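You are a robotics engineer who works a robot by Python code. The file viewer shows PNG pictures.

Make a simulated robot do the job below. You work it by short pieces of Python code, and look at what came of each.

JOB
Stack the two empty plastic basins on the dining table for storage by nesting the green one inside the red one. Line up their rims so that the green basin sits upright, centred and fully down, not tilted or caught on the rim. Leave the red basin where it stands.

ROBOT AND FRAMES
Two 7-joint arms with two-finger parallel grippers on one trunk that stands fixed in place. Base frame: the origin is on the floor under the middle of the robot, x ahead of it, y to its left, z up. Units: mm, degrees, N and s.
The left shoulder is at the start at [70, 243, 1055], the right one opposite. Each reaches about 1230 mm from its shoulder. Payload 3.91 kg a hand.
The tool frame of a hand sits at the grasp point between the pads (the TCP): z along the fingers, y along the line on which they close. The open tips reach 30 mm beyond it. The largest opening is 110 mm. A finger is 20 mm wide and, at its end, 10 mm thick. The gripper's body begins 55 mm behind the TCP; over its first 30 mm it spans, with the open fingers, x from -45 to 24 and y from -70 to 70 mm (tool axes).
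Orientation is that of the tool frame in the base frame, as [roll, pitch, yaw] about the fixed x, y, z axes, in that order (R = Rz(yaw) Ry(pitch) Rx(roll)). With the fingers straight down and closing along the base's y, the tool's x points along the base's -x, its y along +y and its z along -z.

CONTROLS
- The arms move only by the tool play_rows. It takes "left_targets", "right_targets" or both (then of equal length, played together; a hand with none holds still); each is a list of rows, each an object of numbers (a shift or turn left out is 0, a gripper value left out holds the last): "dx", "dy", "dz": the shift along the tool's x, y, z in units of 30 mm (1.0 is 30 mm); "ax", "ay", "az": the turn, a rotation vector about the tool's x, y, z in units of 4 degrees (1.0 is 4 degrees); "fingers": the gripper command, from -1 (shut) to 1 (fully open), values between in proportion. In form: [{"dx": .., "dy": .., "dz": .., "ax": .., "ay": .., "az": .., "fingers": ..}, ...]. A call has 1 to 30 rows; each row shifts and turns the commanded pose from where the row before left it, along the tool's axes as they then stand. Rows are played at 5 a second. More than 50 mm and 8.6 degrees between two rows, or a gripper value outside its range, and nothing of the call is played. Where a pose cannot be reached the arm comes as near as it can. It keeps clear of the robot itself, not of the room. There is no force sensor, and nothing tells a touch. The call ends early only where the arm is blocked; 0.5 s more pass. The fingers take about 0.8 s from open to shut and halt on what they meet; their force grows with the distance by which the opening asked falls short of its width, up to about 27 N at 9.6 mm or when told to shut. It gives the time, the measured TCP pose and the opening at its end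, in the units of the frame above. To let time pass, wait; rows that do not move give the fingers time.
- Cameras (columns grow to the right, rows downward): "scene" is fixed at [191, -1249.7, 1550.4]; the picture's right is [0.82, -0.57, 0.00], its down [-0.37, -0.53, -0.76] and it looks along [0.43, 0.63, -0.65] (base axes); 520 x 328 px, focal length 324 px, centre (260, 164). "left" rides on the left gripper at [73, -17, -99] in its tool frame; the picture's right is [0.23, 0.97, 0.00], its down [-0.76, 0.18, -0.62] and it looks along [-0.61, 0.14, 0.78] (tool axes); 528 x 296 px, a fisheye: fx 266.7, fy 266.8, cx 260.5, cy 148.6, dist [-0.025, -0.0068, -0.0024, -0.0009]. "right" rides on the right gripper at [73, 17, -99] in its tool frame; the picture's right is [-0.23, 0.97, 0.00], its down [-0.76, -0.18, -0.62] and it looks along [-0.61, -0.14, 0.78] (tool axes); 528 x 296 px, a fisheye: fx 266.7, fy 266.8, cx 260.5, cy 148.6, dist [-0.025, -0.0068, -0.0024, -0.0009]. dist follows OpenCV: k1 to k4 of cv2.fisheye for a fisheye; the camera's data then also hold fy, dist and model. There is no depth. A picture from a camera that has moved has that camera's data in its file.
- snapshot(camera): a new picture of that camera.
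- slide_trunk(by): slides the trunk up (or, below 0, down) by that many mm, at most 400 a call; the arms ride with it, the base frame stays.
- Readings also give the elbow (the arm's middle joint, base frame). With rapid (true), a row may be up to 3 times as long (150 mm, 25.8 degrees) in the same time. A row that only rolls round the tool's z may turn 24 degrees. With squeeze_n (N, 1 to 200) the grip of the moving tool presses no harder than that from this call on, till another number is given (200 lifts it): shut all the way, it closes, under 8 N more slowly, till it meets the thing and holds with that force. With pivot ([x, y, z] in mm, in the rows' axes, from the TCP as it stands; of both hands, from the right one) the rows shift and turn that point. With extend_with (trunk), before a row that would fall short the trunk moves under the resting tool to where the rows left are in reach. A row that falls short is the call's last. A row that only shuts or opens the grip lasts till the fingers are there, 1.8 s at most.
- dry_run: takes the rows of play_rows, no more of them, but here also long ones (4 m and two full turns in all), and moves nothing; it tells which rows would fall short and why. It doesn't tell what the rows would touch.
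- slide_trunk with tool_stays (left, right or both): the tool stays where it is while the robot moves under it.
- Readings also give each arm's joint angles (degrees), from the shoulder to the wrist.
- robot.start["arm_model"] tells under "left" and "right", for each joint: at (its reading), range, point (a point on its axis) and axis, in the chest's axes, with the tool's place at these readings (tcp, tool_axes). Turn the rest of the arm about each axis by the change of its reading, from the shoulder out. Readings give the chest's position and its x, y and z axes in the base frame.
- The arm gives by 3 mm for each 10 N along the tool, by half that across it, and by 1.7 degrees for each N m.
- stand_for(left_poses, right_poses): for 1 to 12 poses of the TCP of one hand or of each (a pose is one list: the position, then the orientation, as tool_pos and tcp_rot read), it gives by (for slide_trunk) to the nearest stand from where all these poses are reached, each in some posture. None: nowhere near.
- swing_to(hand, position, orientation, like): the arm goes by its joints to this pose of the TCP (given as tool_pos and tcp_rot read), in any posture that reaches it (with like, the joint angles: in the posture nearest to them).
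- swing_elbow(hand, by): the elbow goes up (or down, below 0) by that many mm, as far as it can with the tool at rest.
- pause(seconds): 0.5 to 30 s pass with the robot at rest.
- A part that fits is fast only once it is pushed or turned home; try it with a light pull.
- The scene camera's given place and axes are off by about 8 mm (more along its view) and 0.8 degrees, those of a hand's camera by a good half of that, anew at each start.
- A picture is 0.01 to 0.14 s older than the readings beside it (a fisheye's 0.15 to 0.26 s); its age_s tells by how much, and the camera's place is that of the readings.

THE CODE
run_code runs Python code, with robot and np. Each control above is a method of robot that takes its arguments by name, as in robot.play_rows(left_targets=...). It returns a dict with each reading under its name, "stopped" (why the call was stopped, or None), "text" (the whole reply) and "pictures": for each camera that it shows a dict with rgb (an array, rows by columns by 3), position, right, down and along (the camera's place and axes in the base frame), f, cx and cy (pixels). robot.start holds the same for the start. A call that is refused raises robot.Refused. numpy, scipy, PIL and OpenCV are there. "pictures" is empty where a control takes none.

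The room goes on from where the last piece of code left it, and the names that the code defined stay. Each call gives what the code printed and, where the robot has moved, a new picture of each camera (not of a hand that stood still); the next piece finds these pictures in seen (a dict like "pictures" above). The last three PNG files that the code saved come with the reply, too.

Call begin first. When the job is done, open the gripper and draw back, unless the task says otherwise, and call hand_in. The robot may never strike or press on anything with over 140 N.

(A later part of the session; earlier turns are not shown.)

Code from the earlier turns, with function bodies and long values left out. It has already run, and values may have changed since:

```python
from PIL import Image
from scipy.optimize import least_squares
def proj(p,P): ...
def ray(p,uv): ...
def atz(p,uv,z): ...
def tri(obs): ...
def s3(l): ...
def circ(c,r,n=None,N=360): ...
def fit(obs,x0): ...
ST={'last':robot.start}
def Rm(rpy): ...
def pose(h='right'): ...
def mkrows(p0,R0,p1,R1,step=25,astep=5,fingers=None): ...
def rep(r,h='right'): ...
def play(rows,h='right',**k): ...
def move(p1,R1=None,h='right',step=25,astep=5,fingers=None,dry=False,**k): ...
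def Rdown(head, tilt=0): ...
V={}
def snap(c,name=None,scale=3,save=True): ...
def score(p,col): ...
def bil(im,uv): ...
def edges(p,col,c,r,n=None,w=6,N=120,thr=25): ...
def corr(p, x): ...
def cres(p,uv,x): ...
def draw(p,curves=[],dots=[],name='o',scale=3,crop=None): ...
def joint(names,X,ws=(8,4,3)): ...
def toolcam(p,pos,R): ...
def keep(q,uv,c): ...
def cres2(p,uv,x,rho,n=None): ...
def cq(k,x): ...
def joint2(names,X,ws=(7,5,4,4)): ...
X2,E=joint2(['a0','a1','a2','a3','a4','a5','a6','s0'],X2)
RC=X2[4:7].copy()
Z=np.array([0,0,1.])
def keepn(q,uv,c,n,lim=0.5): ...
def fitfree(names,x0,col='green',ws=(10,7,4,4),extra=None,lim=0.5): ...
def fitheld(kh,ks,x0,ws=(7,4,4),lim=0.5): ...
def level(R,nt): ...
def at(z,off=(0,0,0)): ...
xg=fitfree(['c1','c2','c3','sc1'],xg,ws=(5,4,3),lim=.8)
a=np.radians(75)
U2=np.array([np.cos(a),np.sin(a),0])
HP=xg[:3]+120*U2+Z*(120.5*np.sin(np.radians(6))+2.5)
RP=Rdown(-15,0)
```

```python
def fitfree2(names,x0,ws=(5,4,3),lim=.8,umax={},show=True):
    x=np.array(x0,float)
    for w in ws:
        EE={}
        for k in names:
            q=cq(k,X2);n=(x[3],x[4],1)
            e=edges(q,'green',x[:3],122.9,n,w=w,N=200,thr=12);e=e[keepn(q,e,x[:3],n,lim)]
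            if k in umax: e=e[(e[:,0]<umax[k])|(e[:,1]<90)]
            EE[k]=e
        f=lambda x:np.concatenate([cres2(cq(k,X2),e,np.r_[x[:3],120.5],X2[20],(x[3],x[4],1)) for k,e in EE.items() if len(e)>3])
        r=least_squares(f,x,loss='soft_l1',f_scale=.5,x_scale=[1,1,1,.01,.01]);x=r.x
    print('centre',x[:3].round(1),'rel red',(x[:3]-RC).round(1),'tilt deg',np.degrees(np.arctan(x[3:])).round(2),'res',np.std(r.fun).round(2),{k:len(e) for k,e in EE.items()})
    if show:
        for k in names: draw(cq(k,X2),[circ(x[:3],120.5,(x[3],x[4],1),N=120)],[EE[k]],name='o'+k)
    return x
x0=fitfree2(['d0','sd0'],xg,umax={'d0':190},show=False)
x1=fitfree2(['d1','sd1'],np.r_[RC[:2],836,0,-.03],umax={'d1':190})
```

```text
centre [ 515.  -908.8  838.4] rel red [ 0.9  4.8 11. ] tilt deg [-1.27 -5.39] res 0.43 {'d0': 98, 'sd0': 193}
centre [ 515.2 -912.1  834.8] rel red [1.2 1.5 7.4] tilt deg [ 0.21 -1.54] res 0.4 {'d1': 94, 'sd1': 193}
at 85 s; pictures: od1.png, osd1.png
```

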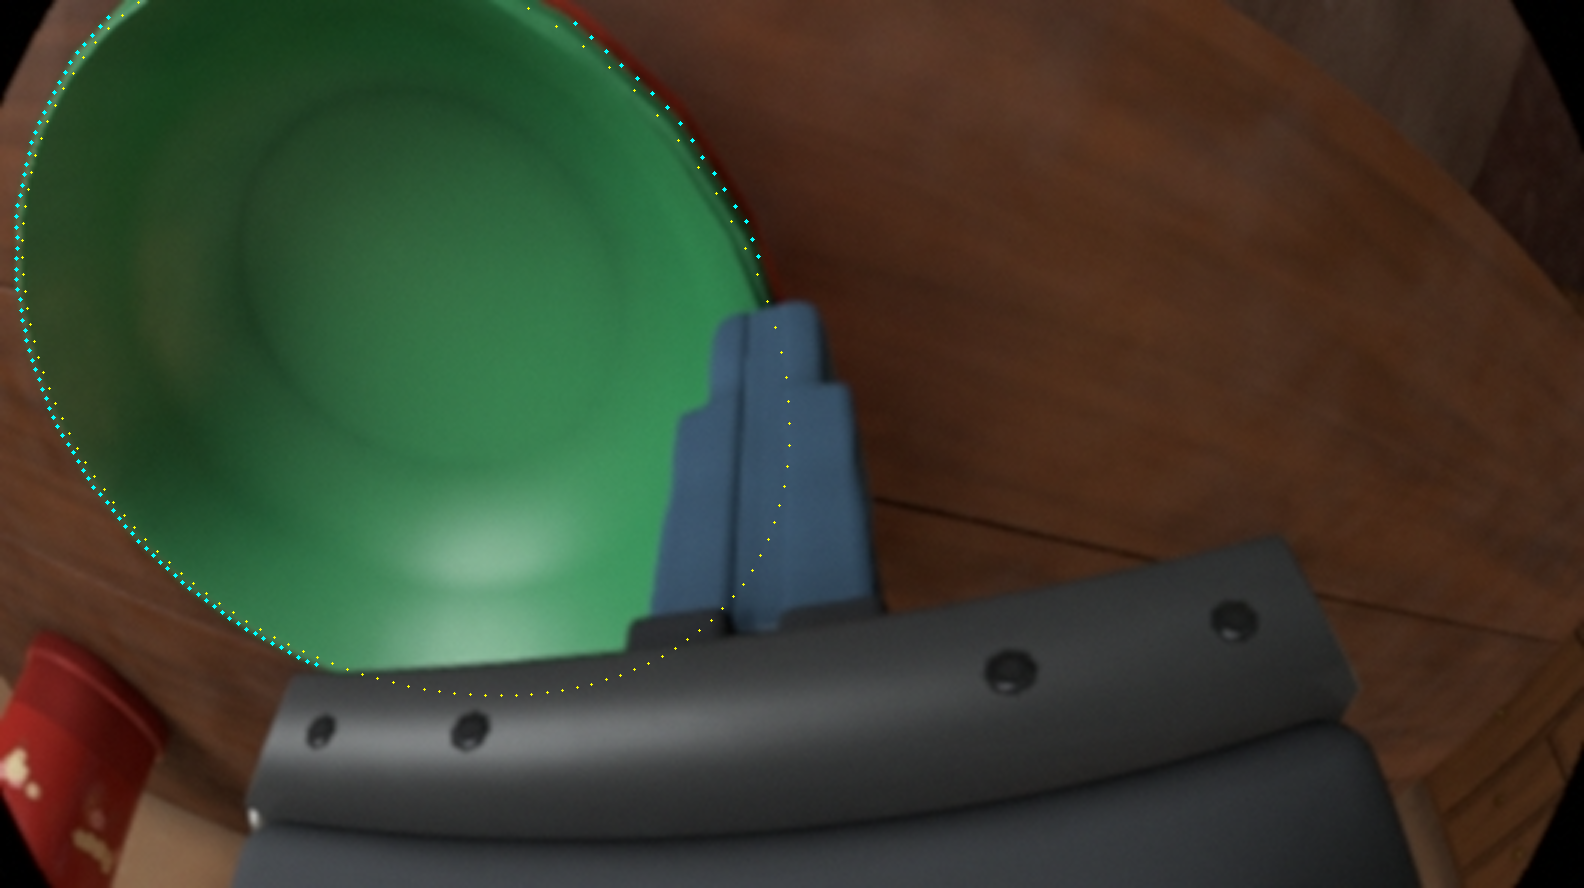

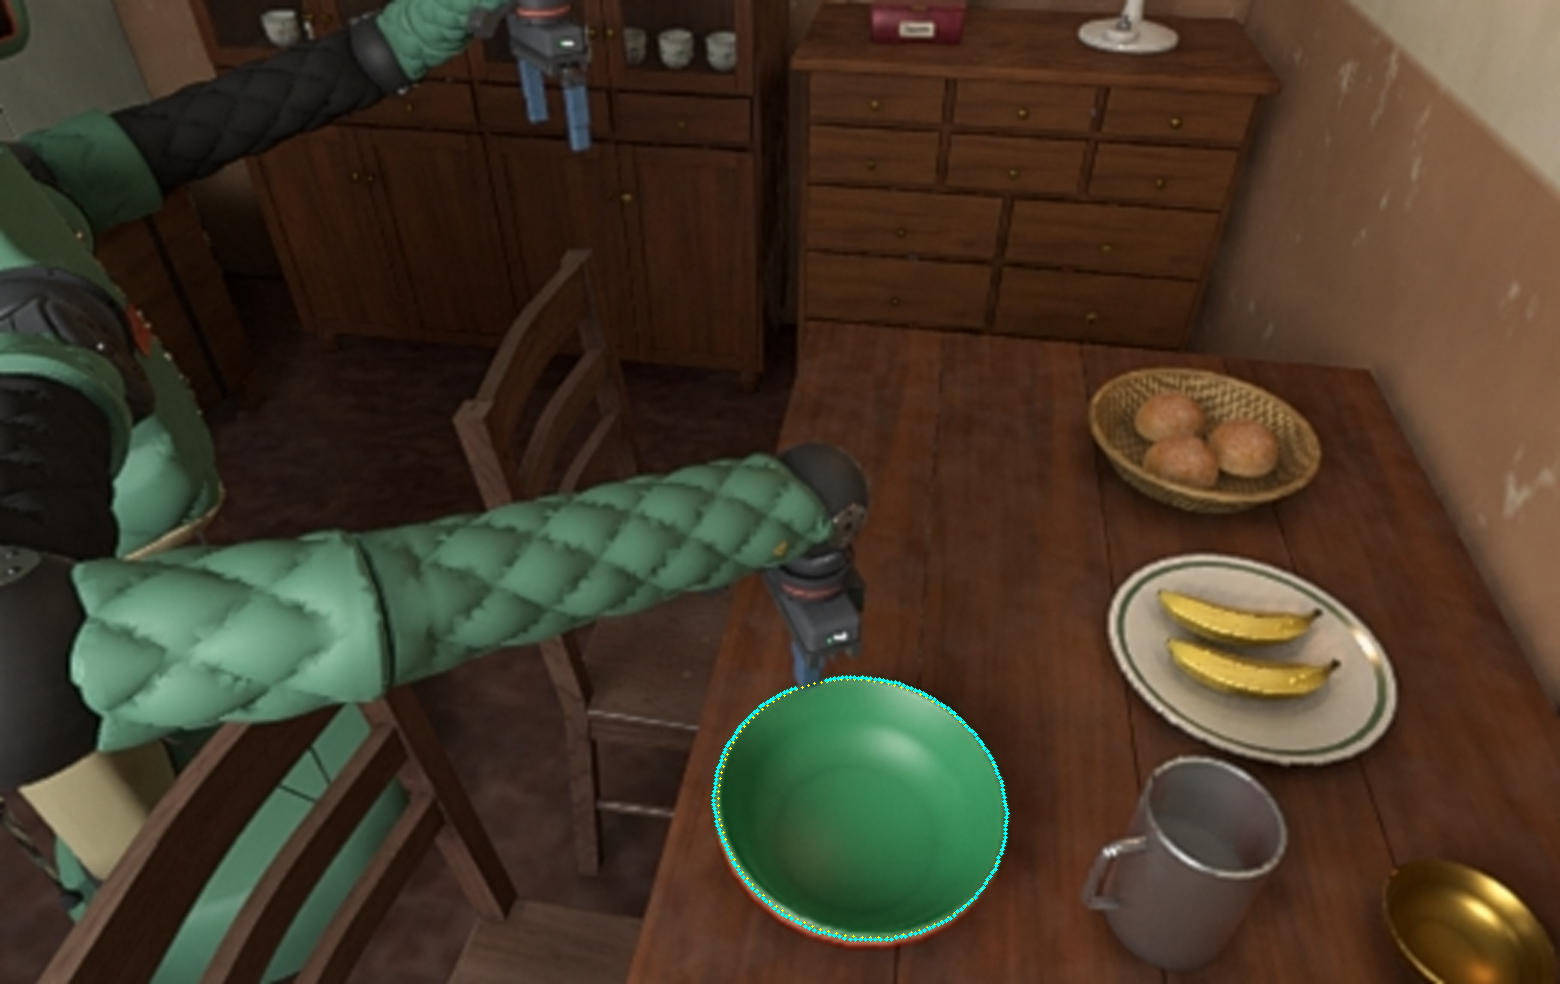

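```python
p,R=pose()
move(p-4*Z-1.5*np.array([0,1,0]),R,step=1)
ST['last']=robot.pause(seconds=0.5);snap('right','d2',save=False);snap('scene','sd2',save=False)
x2=fitfree2(['d2','sd2'],x1,umax={'d2':190})
draw(cq('sd2',X2),[circ(RC,123,N=120)],name='osd2',scale=8,crop=(225,205,350,328))
```

```text
t 86.0 stopped None [544.5, -795.3, 874.7] [179.9, 0.1, 164.9] w 0.0 elbow [52.1, -768.4, 1189.0] j [21.7, 106.2, -34.4, 100.9, 102.7, -75.4, 16.7]
centre [ 514.5 -911.7  835.2] rel red [0.5 1.9 7.8] tilt deg [ 0.62 -1.63] res 0.31 {'d2': 89, 'sd2': 193}
at 87 s; pictures: scene, right, od2.png, osd2.png
```

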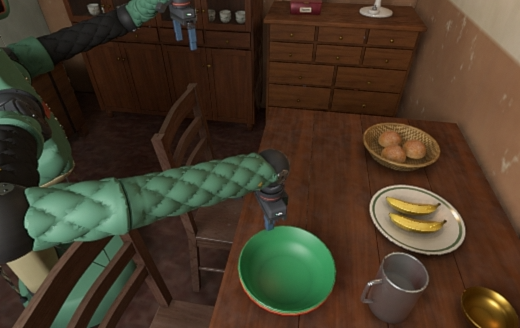

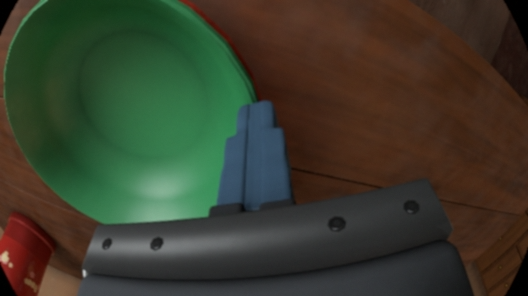

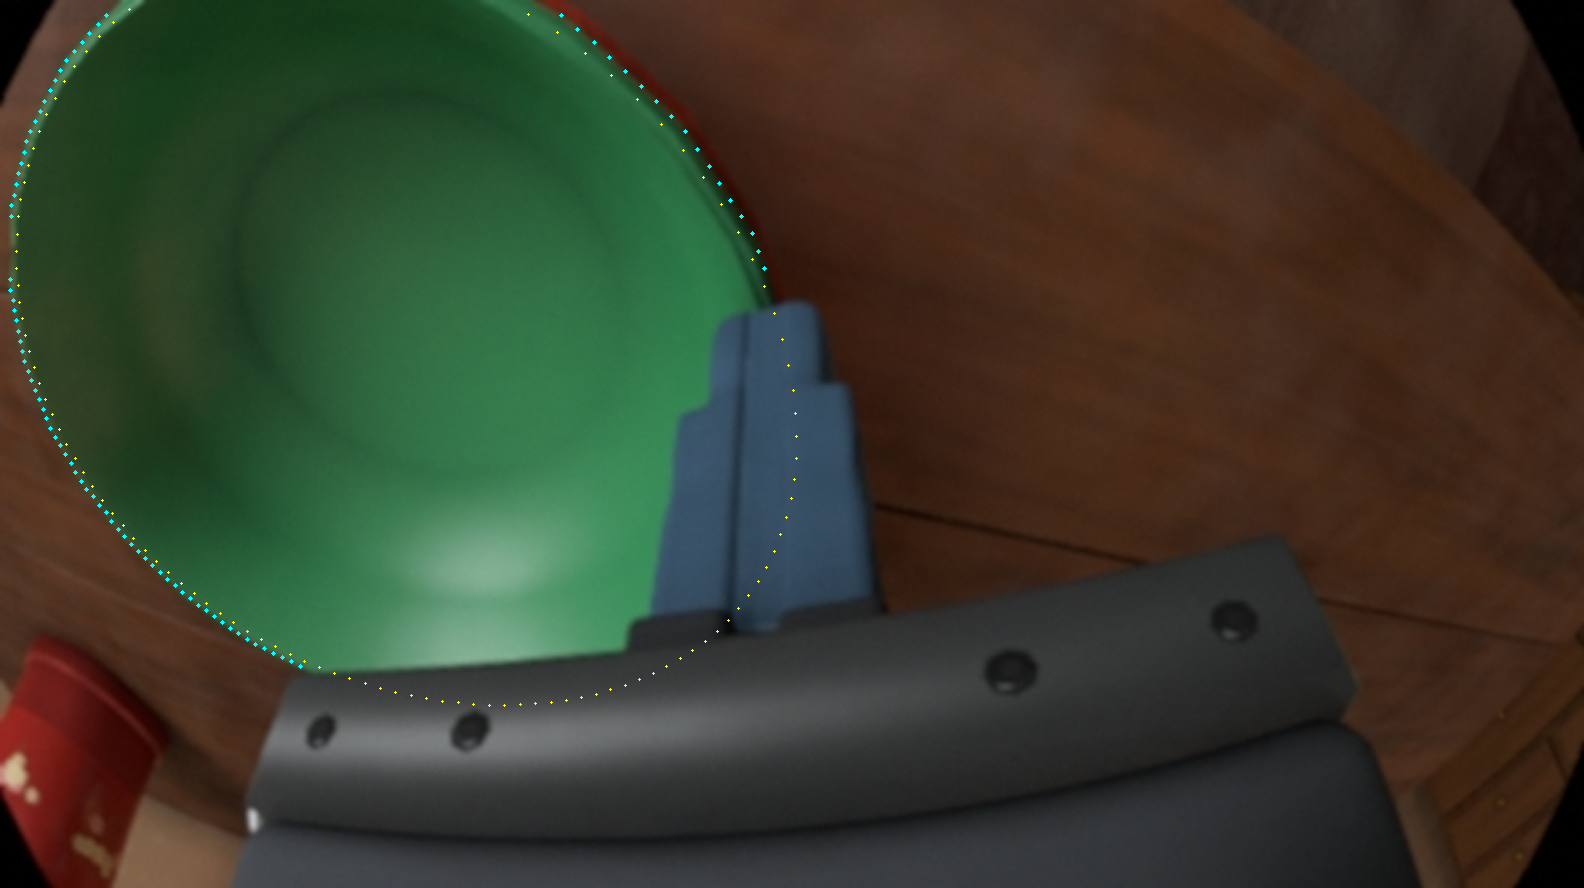

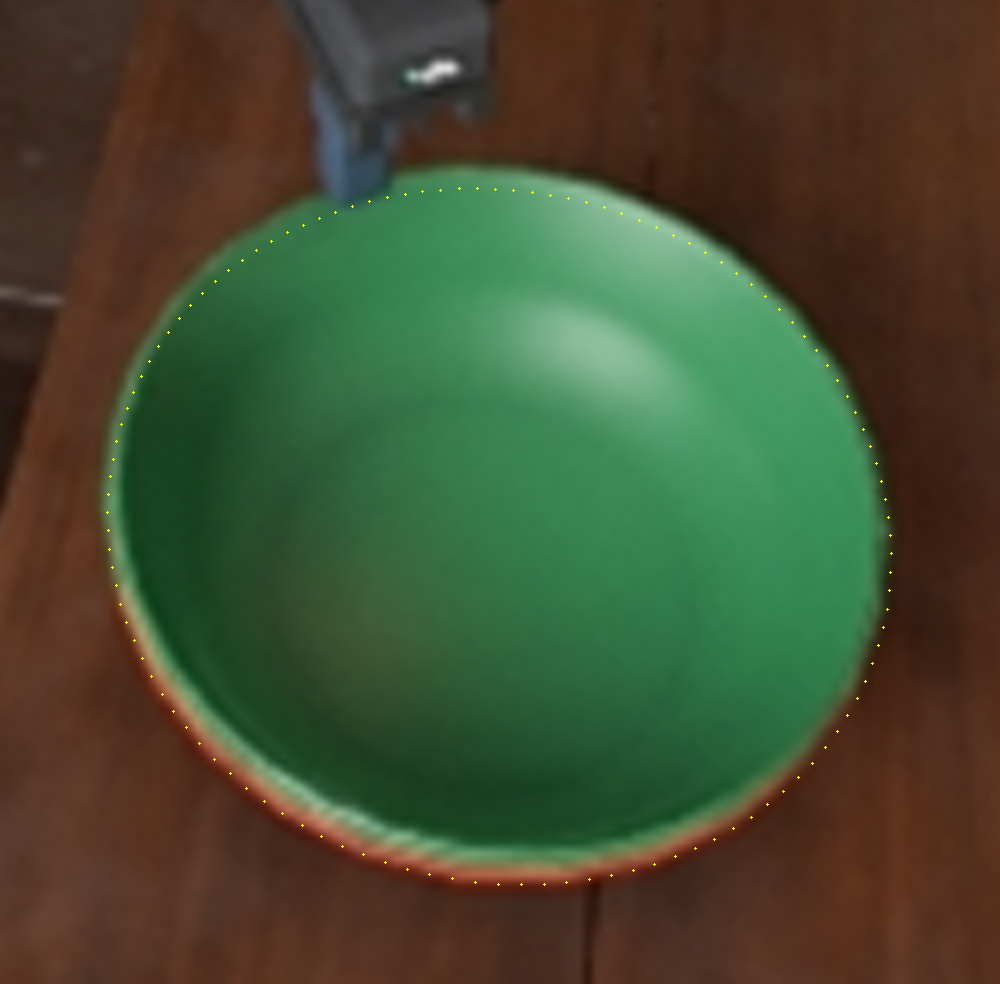

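```python
p,R=pose()
a=np.radians(105);U3=np.array([np.cos(a),np.sin(a),0])
H3=np.r_[x2[:2],0]+120*U3
move(p+12*Z,R,step=6)
RP=Rdown(15,0)
move(H3+880*Z,RP,step=12)
move(H3+873*Z,RP,step=2)
move(H3+867*Z-1.5*U3,RP,step=1)
ST['last']=robot.pause(seconds=0.5);snap('right','d3',save=False);snap('scene','sd3',save=False)
x3=fitfree2(['d3','sd3'],x2,umax={'d3':190})
draw(cq('sd3',X2),[circ(RC,123,N=120)],name='osd3',scale=8,crop=(225,205,350,328))
```

```text
t 87.4 stopped None [543.9, -796.9, 885.4] [179.9, 0.1, 164.9] w 0.0 elbow [49.7, -768.6, 1190.0] j [22.1, 106.6, -33.9, 100.8, 103.2, -76.2, 16.5]
t 89.2 stopped None [484.5, -796.1, 880.9] [-179.6, 0.0, -164.6] w 0.0 elbow [1.7, -749.3, 1235.8] j [28.3, 113.3, -45.3, 106.5, 105.6, -70.4, -15.7]
t 90.4 stopped None [484.6, -794.3, 872.1] [-179.8, -0.2, -165.3] w 0.0 elbow [2.9, -749.7, 1231.9] j [28.2, 113.1, -45.9, 106.6, 105.4, -69.7, -15.0]
t 91.7 stopped None [483.4, -797.5, 867.6] [179.7, -0.3, -165.2] w 0.0 elbow [7.5, -751.4, 1228.5] j [28.1, 112.7, -46.2, 106.1, 105.7, -69.7, -15.6]
centre [ 515.8 -912.6  834.3] rel red [1.7 1.  6.9] tilt deg [-0.43  1.26] res 0.38 {'d3': 59, 'sd3': 183}
at 92 s; pictures: scene, right, od3.png, osd3.png
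```

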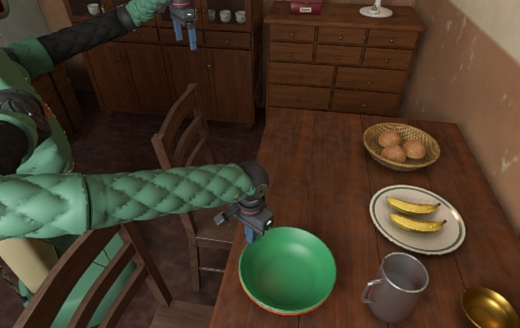

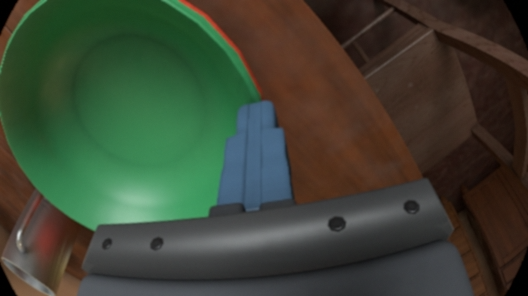

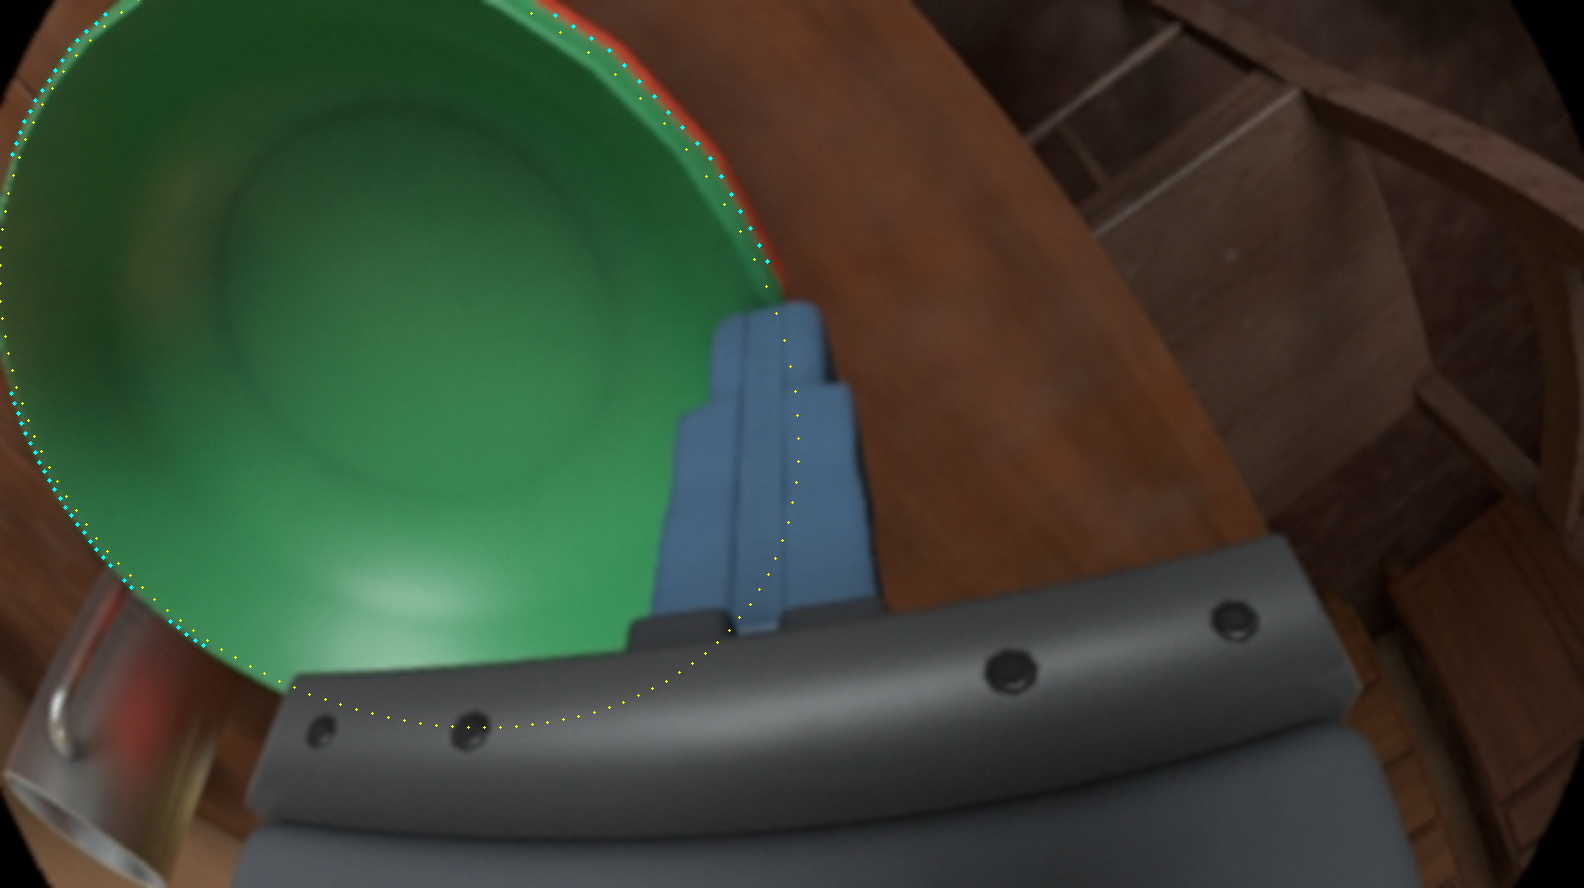

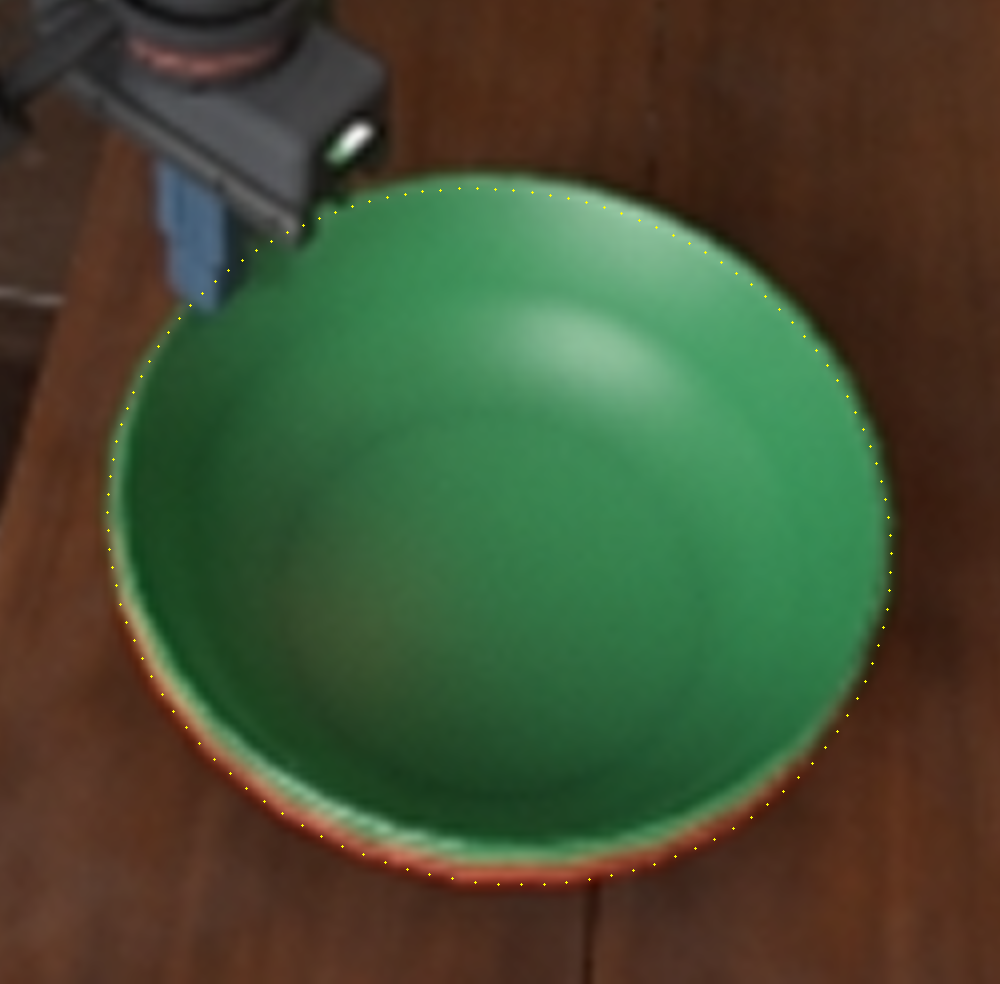

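```python
p,R=pose()
move(p+14*Z,R,step=2);move(p+110*Z,R,step=20)
move([360,-800,1000],Rdown(-35,30),fingers=1,step=22)
ST['last']=robot.pause(seconds=0.5);snap('right','e1',save=False)
move([345,-800,900],Rdown(-35,36),step=20)
ST['last']=robot.pause(seconds=0.5);snap('right','e2');snap('scene','se2',save=False)
move([380,-790,1000],Rdown(-35,30),step=20)
move([560,-720,990],Rdown(-70,25),step=25)
move([640,-720,960],Rdown(-120,25),step=20)
ST['last']=robot.pause(seconds=0.5);snap('right','e3',save=False)
move([640,-720,880],Rdown(-120,36),step=15)
ST['last']=robot.pause(seconds=0.5);snap('right','e4')
x4=fitfree2(['e1','e2','e3','e4','se2'],np.r_[x3[:3],0,0],show=False)
draw(cq('se2',X2),[circ(RC,123,N=120)],name='ose2',scale=8,crop=(225,205,350,328))
```

```text
t 93.9 stopped None [484.0, -796.9, 882.7] [179.7, -0.2, -165.2] w 0.0 elbow [2.4, -747.8, 1234.0] j [28.5, 113.3, -45.5, 106.2, 106.3, -70.7, -15.7]
t 95.5 stopped None [482.6, -798.2, 976.8] [179.7, -0.2, -164.8] w 0.0 elbow [-15.8, -738.1, 1260.8] j [29.9, 116.5, -38.9, 104.7, 110.8, -78.7, -17.8]
t 98.3 stopped None [358.7, -800.4, 1000.6] [179.5, 30.2, 145.0] w 109.9 elbow [-180.3, -624.6, 1344.2] j [43.4, 138.4, -61.1, 124.5, 96.7, -40.8, 36.2]
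t 100.3 stopped None [342.8, -799.4, 900.2] [-180.0, 36.1, 144.7] w 109.9 elbow [-178.0, -648.0, 1315.9] j [45.3, 135.1, -73.7, 128.6, 69.4, -30.1, 55.7]
t 102.4 stopped None [379.8, -791.4, 999.7] [-179.7, 30.1, 145.1] w 109.9 elbow [-161.0, -634.8, 1349.8] j [41.0, 137.0, -58.4, 124.5, 95.1, -41.4, 39.6]
t 104.6 stopped None [561.1, -721.5, 989.8] [179.8, 24.8, 110.1] w 109.9 elbow [59.5, -697.7, 1350.8] j [8.6, 124.2, -21.9, 115.9, 90.2, -64.8, 92.2]
t 107.4 stopped None [639.5, -718.7, 959.7] [-179.9, 24.8, 60.1] w 109.9 elbow [221.7, -663.0, 1362.8] j [-19.9, 128.9, -3.2, 99.7, 105.6, -77.4, 133.7]
t 109.7 stopped None [641.9, -720.3, 881.7] [-179.7, 35.9, 60.1] w 109.9 elbow [291.6, -641.6, 1351.6] j [-31.2, 132.7, -2.9, 100.4, 99.0, -75.3, 141.5]
centre [ 515.  -913.4  835.3] rel red [1.  0.2 7.9] tilt deg [-0.43  0.64] res 0.64 {'e1': 179, 'e2': 110, 'e3': 139, 'e4': 131, 'se2': 200}
at 110 s; pictures: scene, right, e2.png, e4.png, ose2.png
```

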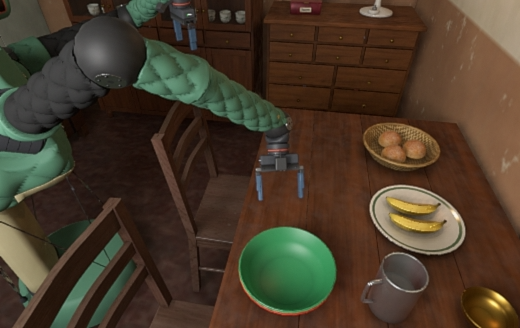

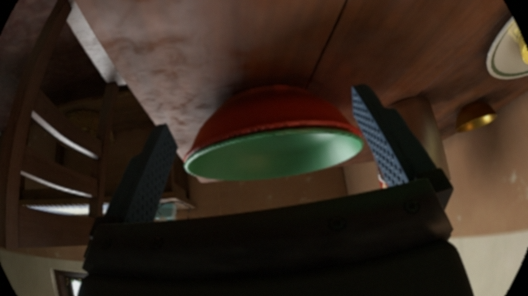

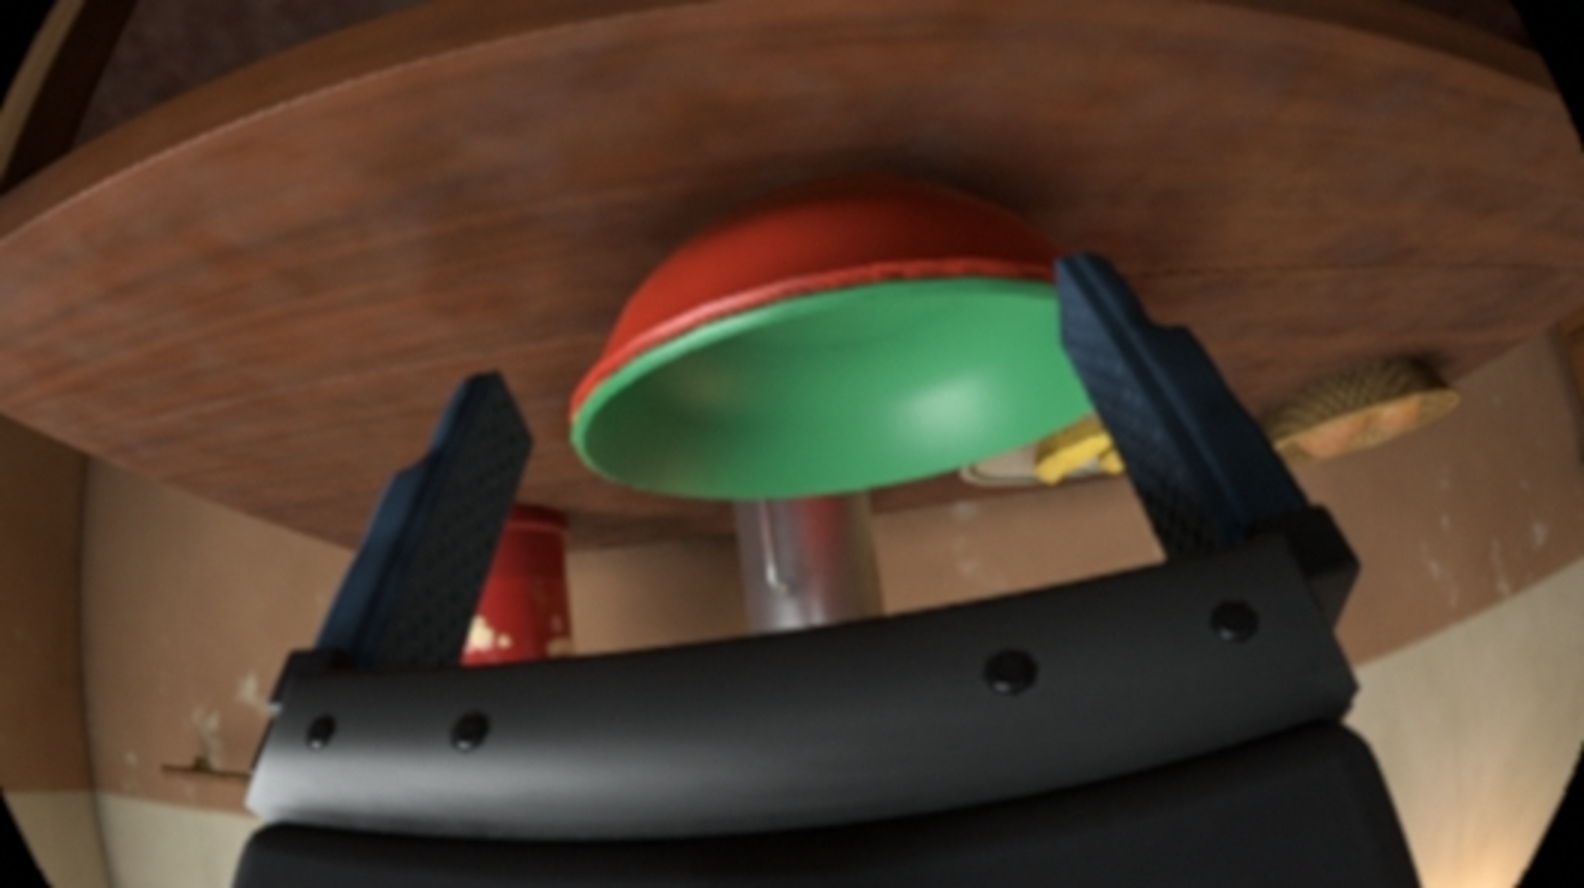

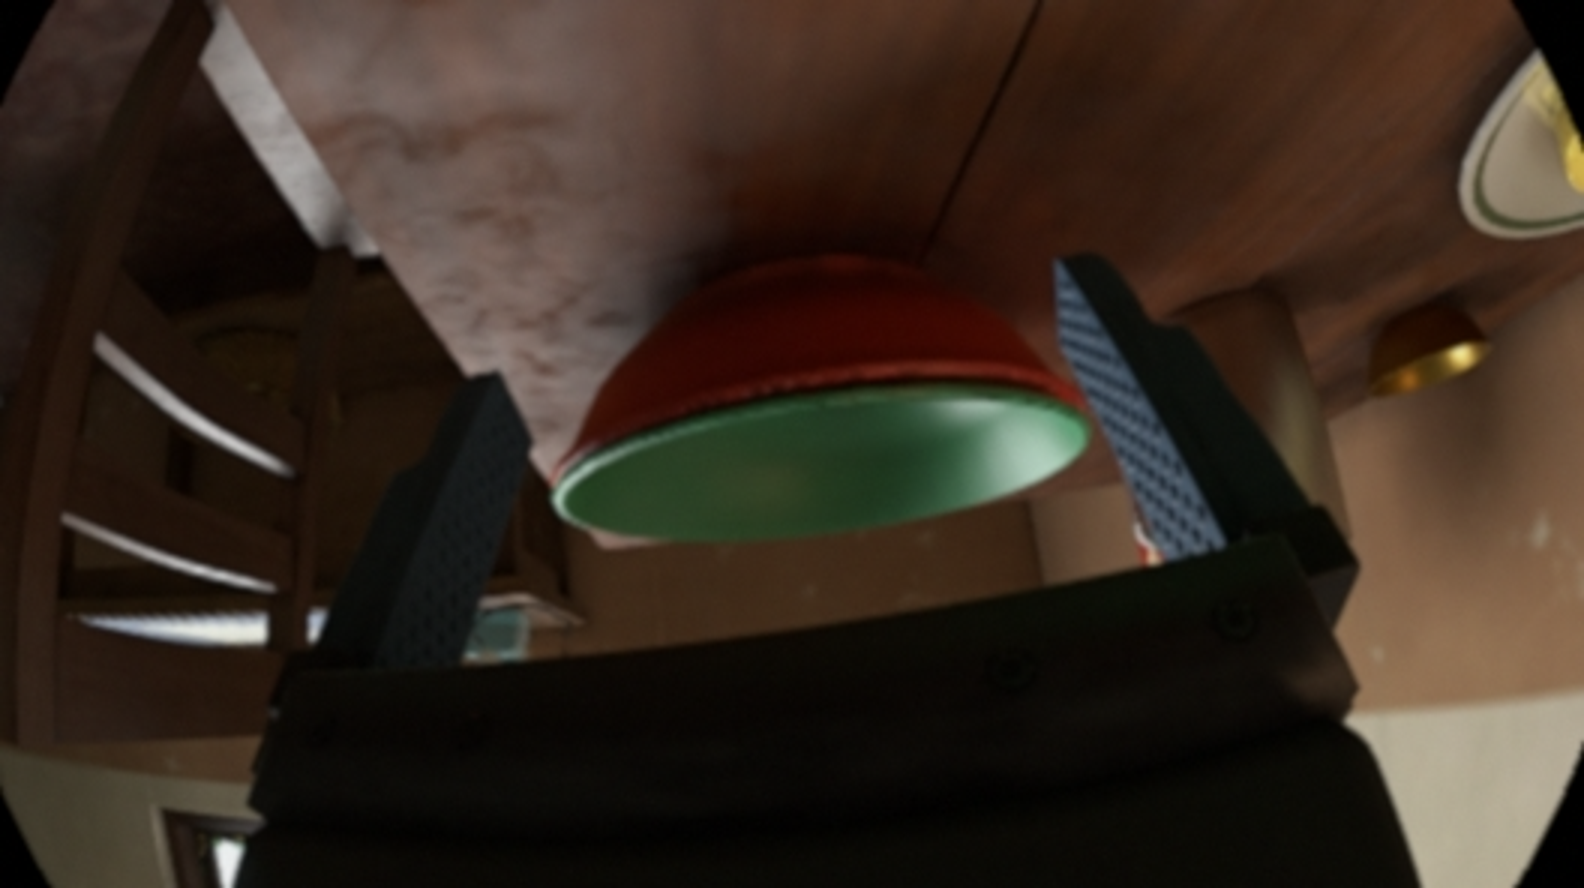

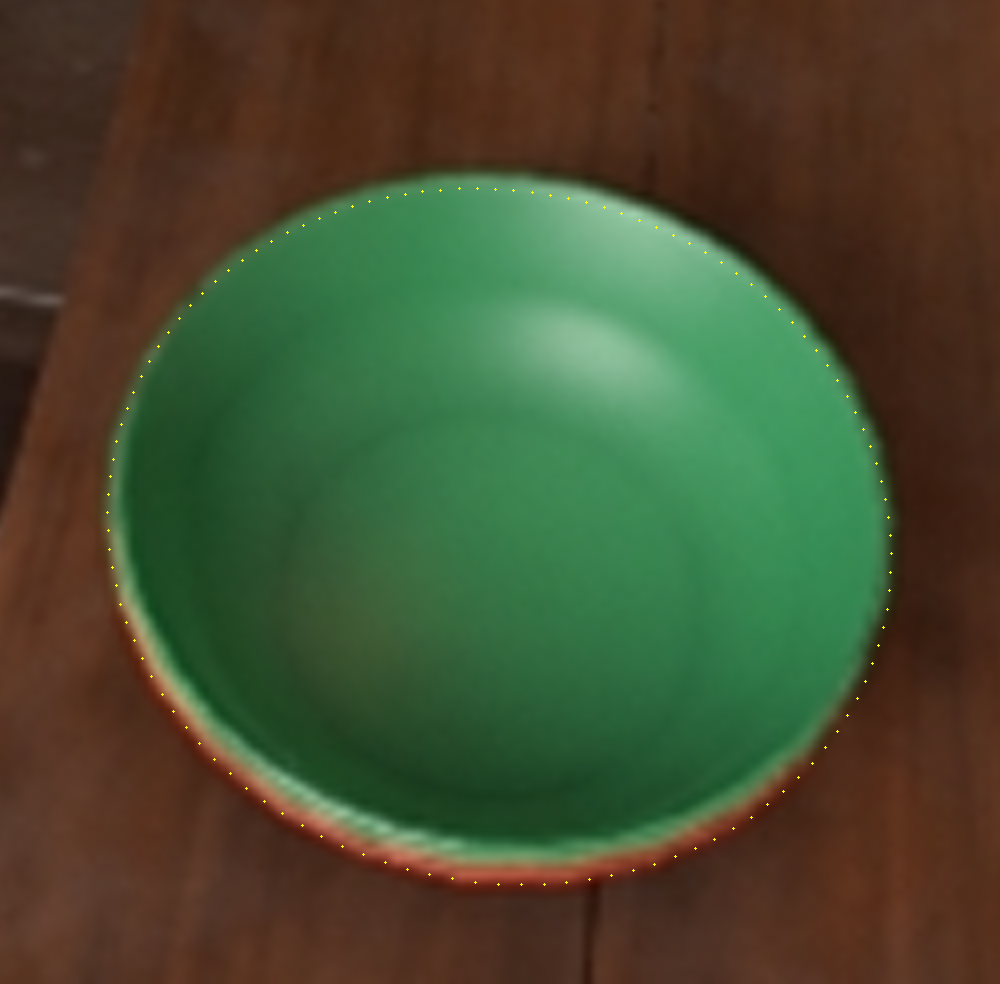

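```python
move([640,-720,1000],Rdown(-110,20),step=20)
move([470,-610,1110],Rdown(-20,0),step=22)
ST['last']=robot.pause(seconds=2);rep(ST['last']);snap('scene','sf');snap('right','f',save=False)
xf=fitfree2(['f','sf'],x4,show=False)
dd=np.abs(V['sf']['rgb'].astype(int)-V['s0']['rgb'].astype(int)).max(2)
Image.fromarray(np.clip(dd*4,0,255).astype(np.uint8)).resize((1040,656)).save('diff.png')
```

```text
t 112.0 stopped None [638.6, -718.3, 1000.2] [179.8, 20.4, 70.1] w 109.9 elbow [181.9, -676.0, 1359.4] j [-13.6, 127.0, -3.7, 100.6, 105.5, -77.0, 122.7]
t 116.3 stopped None [470.7, -608.9, 1111.3] [-179.9, -0.2, 160.1] w 109.9 elbow [-21.3, -730.5, 1270.0] j [31.5, 116.6, -18.0, 119.5, 117.0, -92.1, 38.5]
t 118.3 stopped None [471.2, -609.2, 1111.0] [-179.9, -0.3, 160.0] w 109.9 elbow [-21.3, -730.5, 1270.0] j [31.4, 116.6, -18.0, 119.4, 117.1, -92.1, 38.5]
centre [ 514.1 -913.7  836.5] rel red [ 0.1 -0.1  9.1] tilt deg [0.13 0.59] res 0.32 {'f': 174, 'sf': 200}
at 118 s; pictures: scene, right, sf.png, diff.png
```

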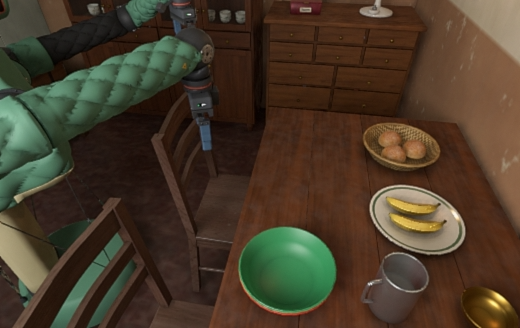

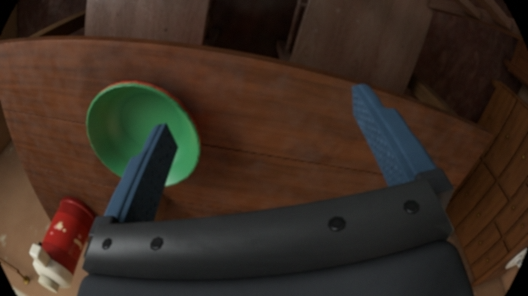

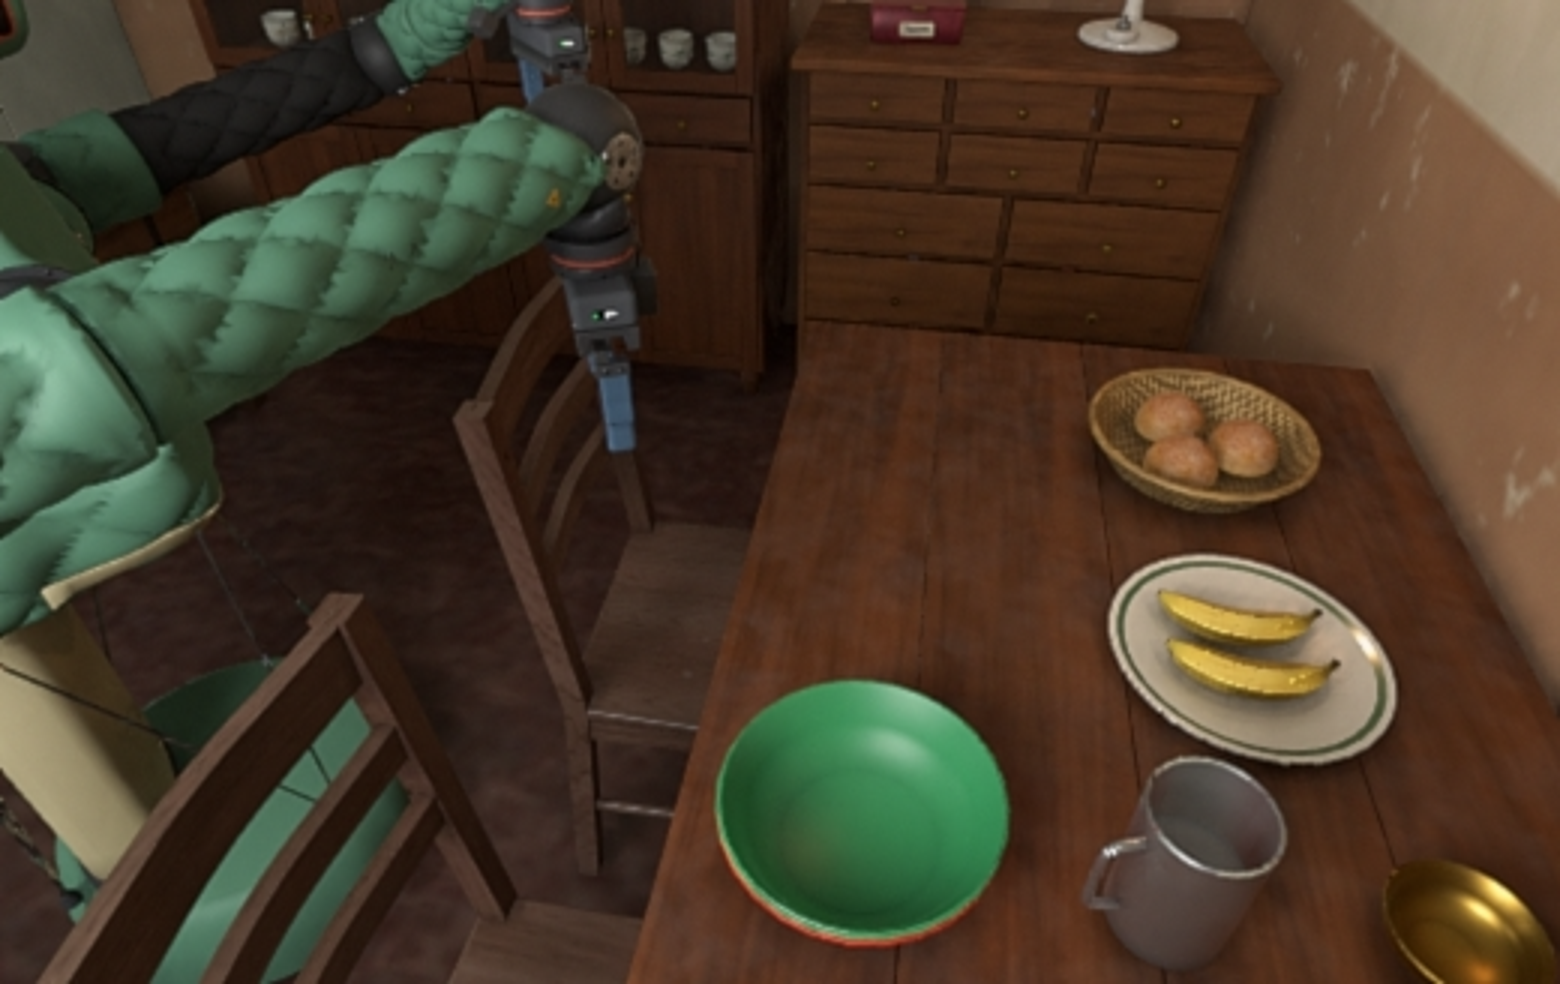

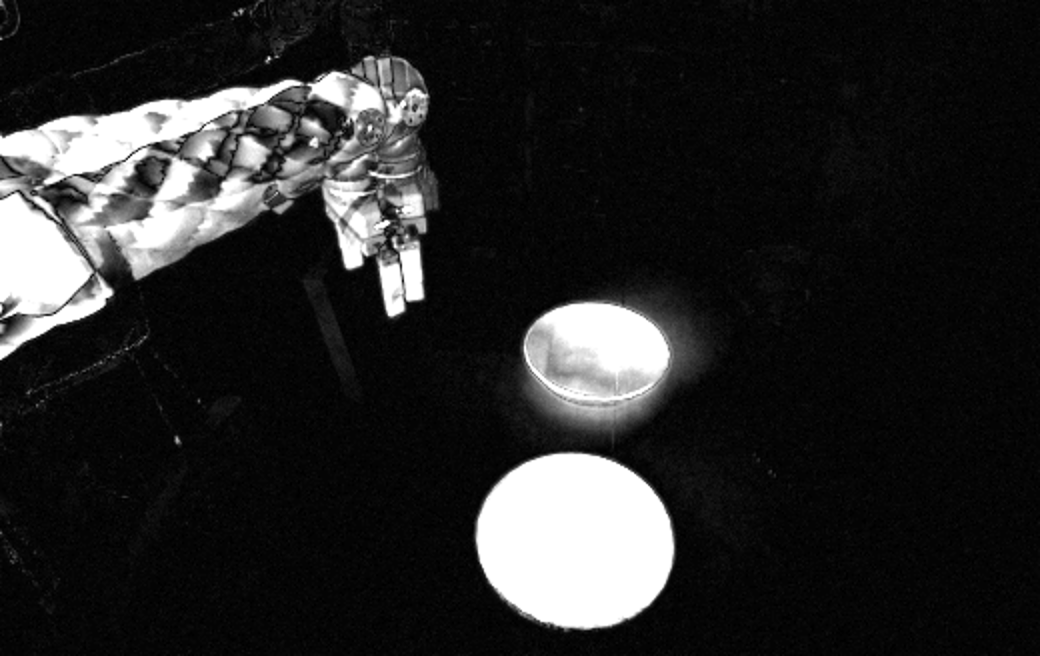

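Request:
hand_in()

```text
Handed in.
```

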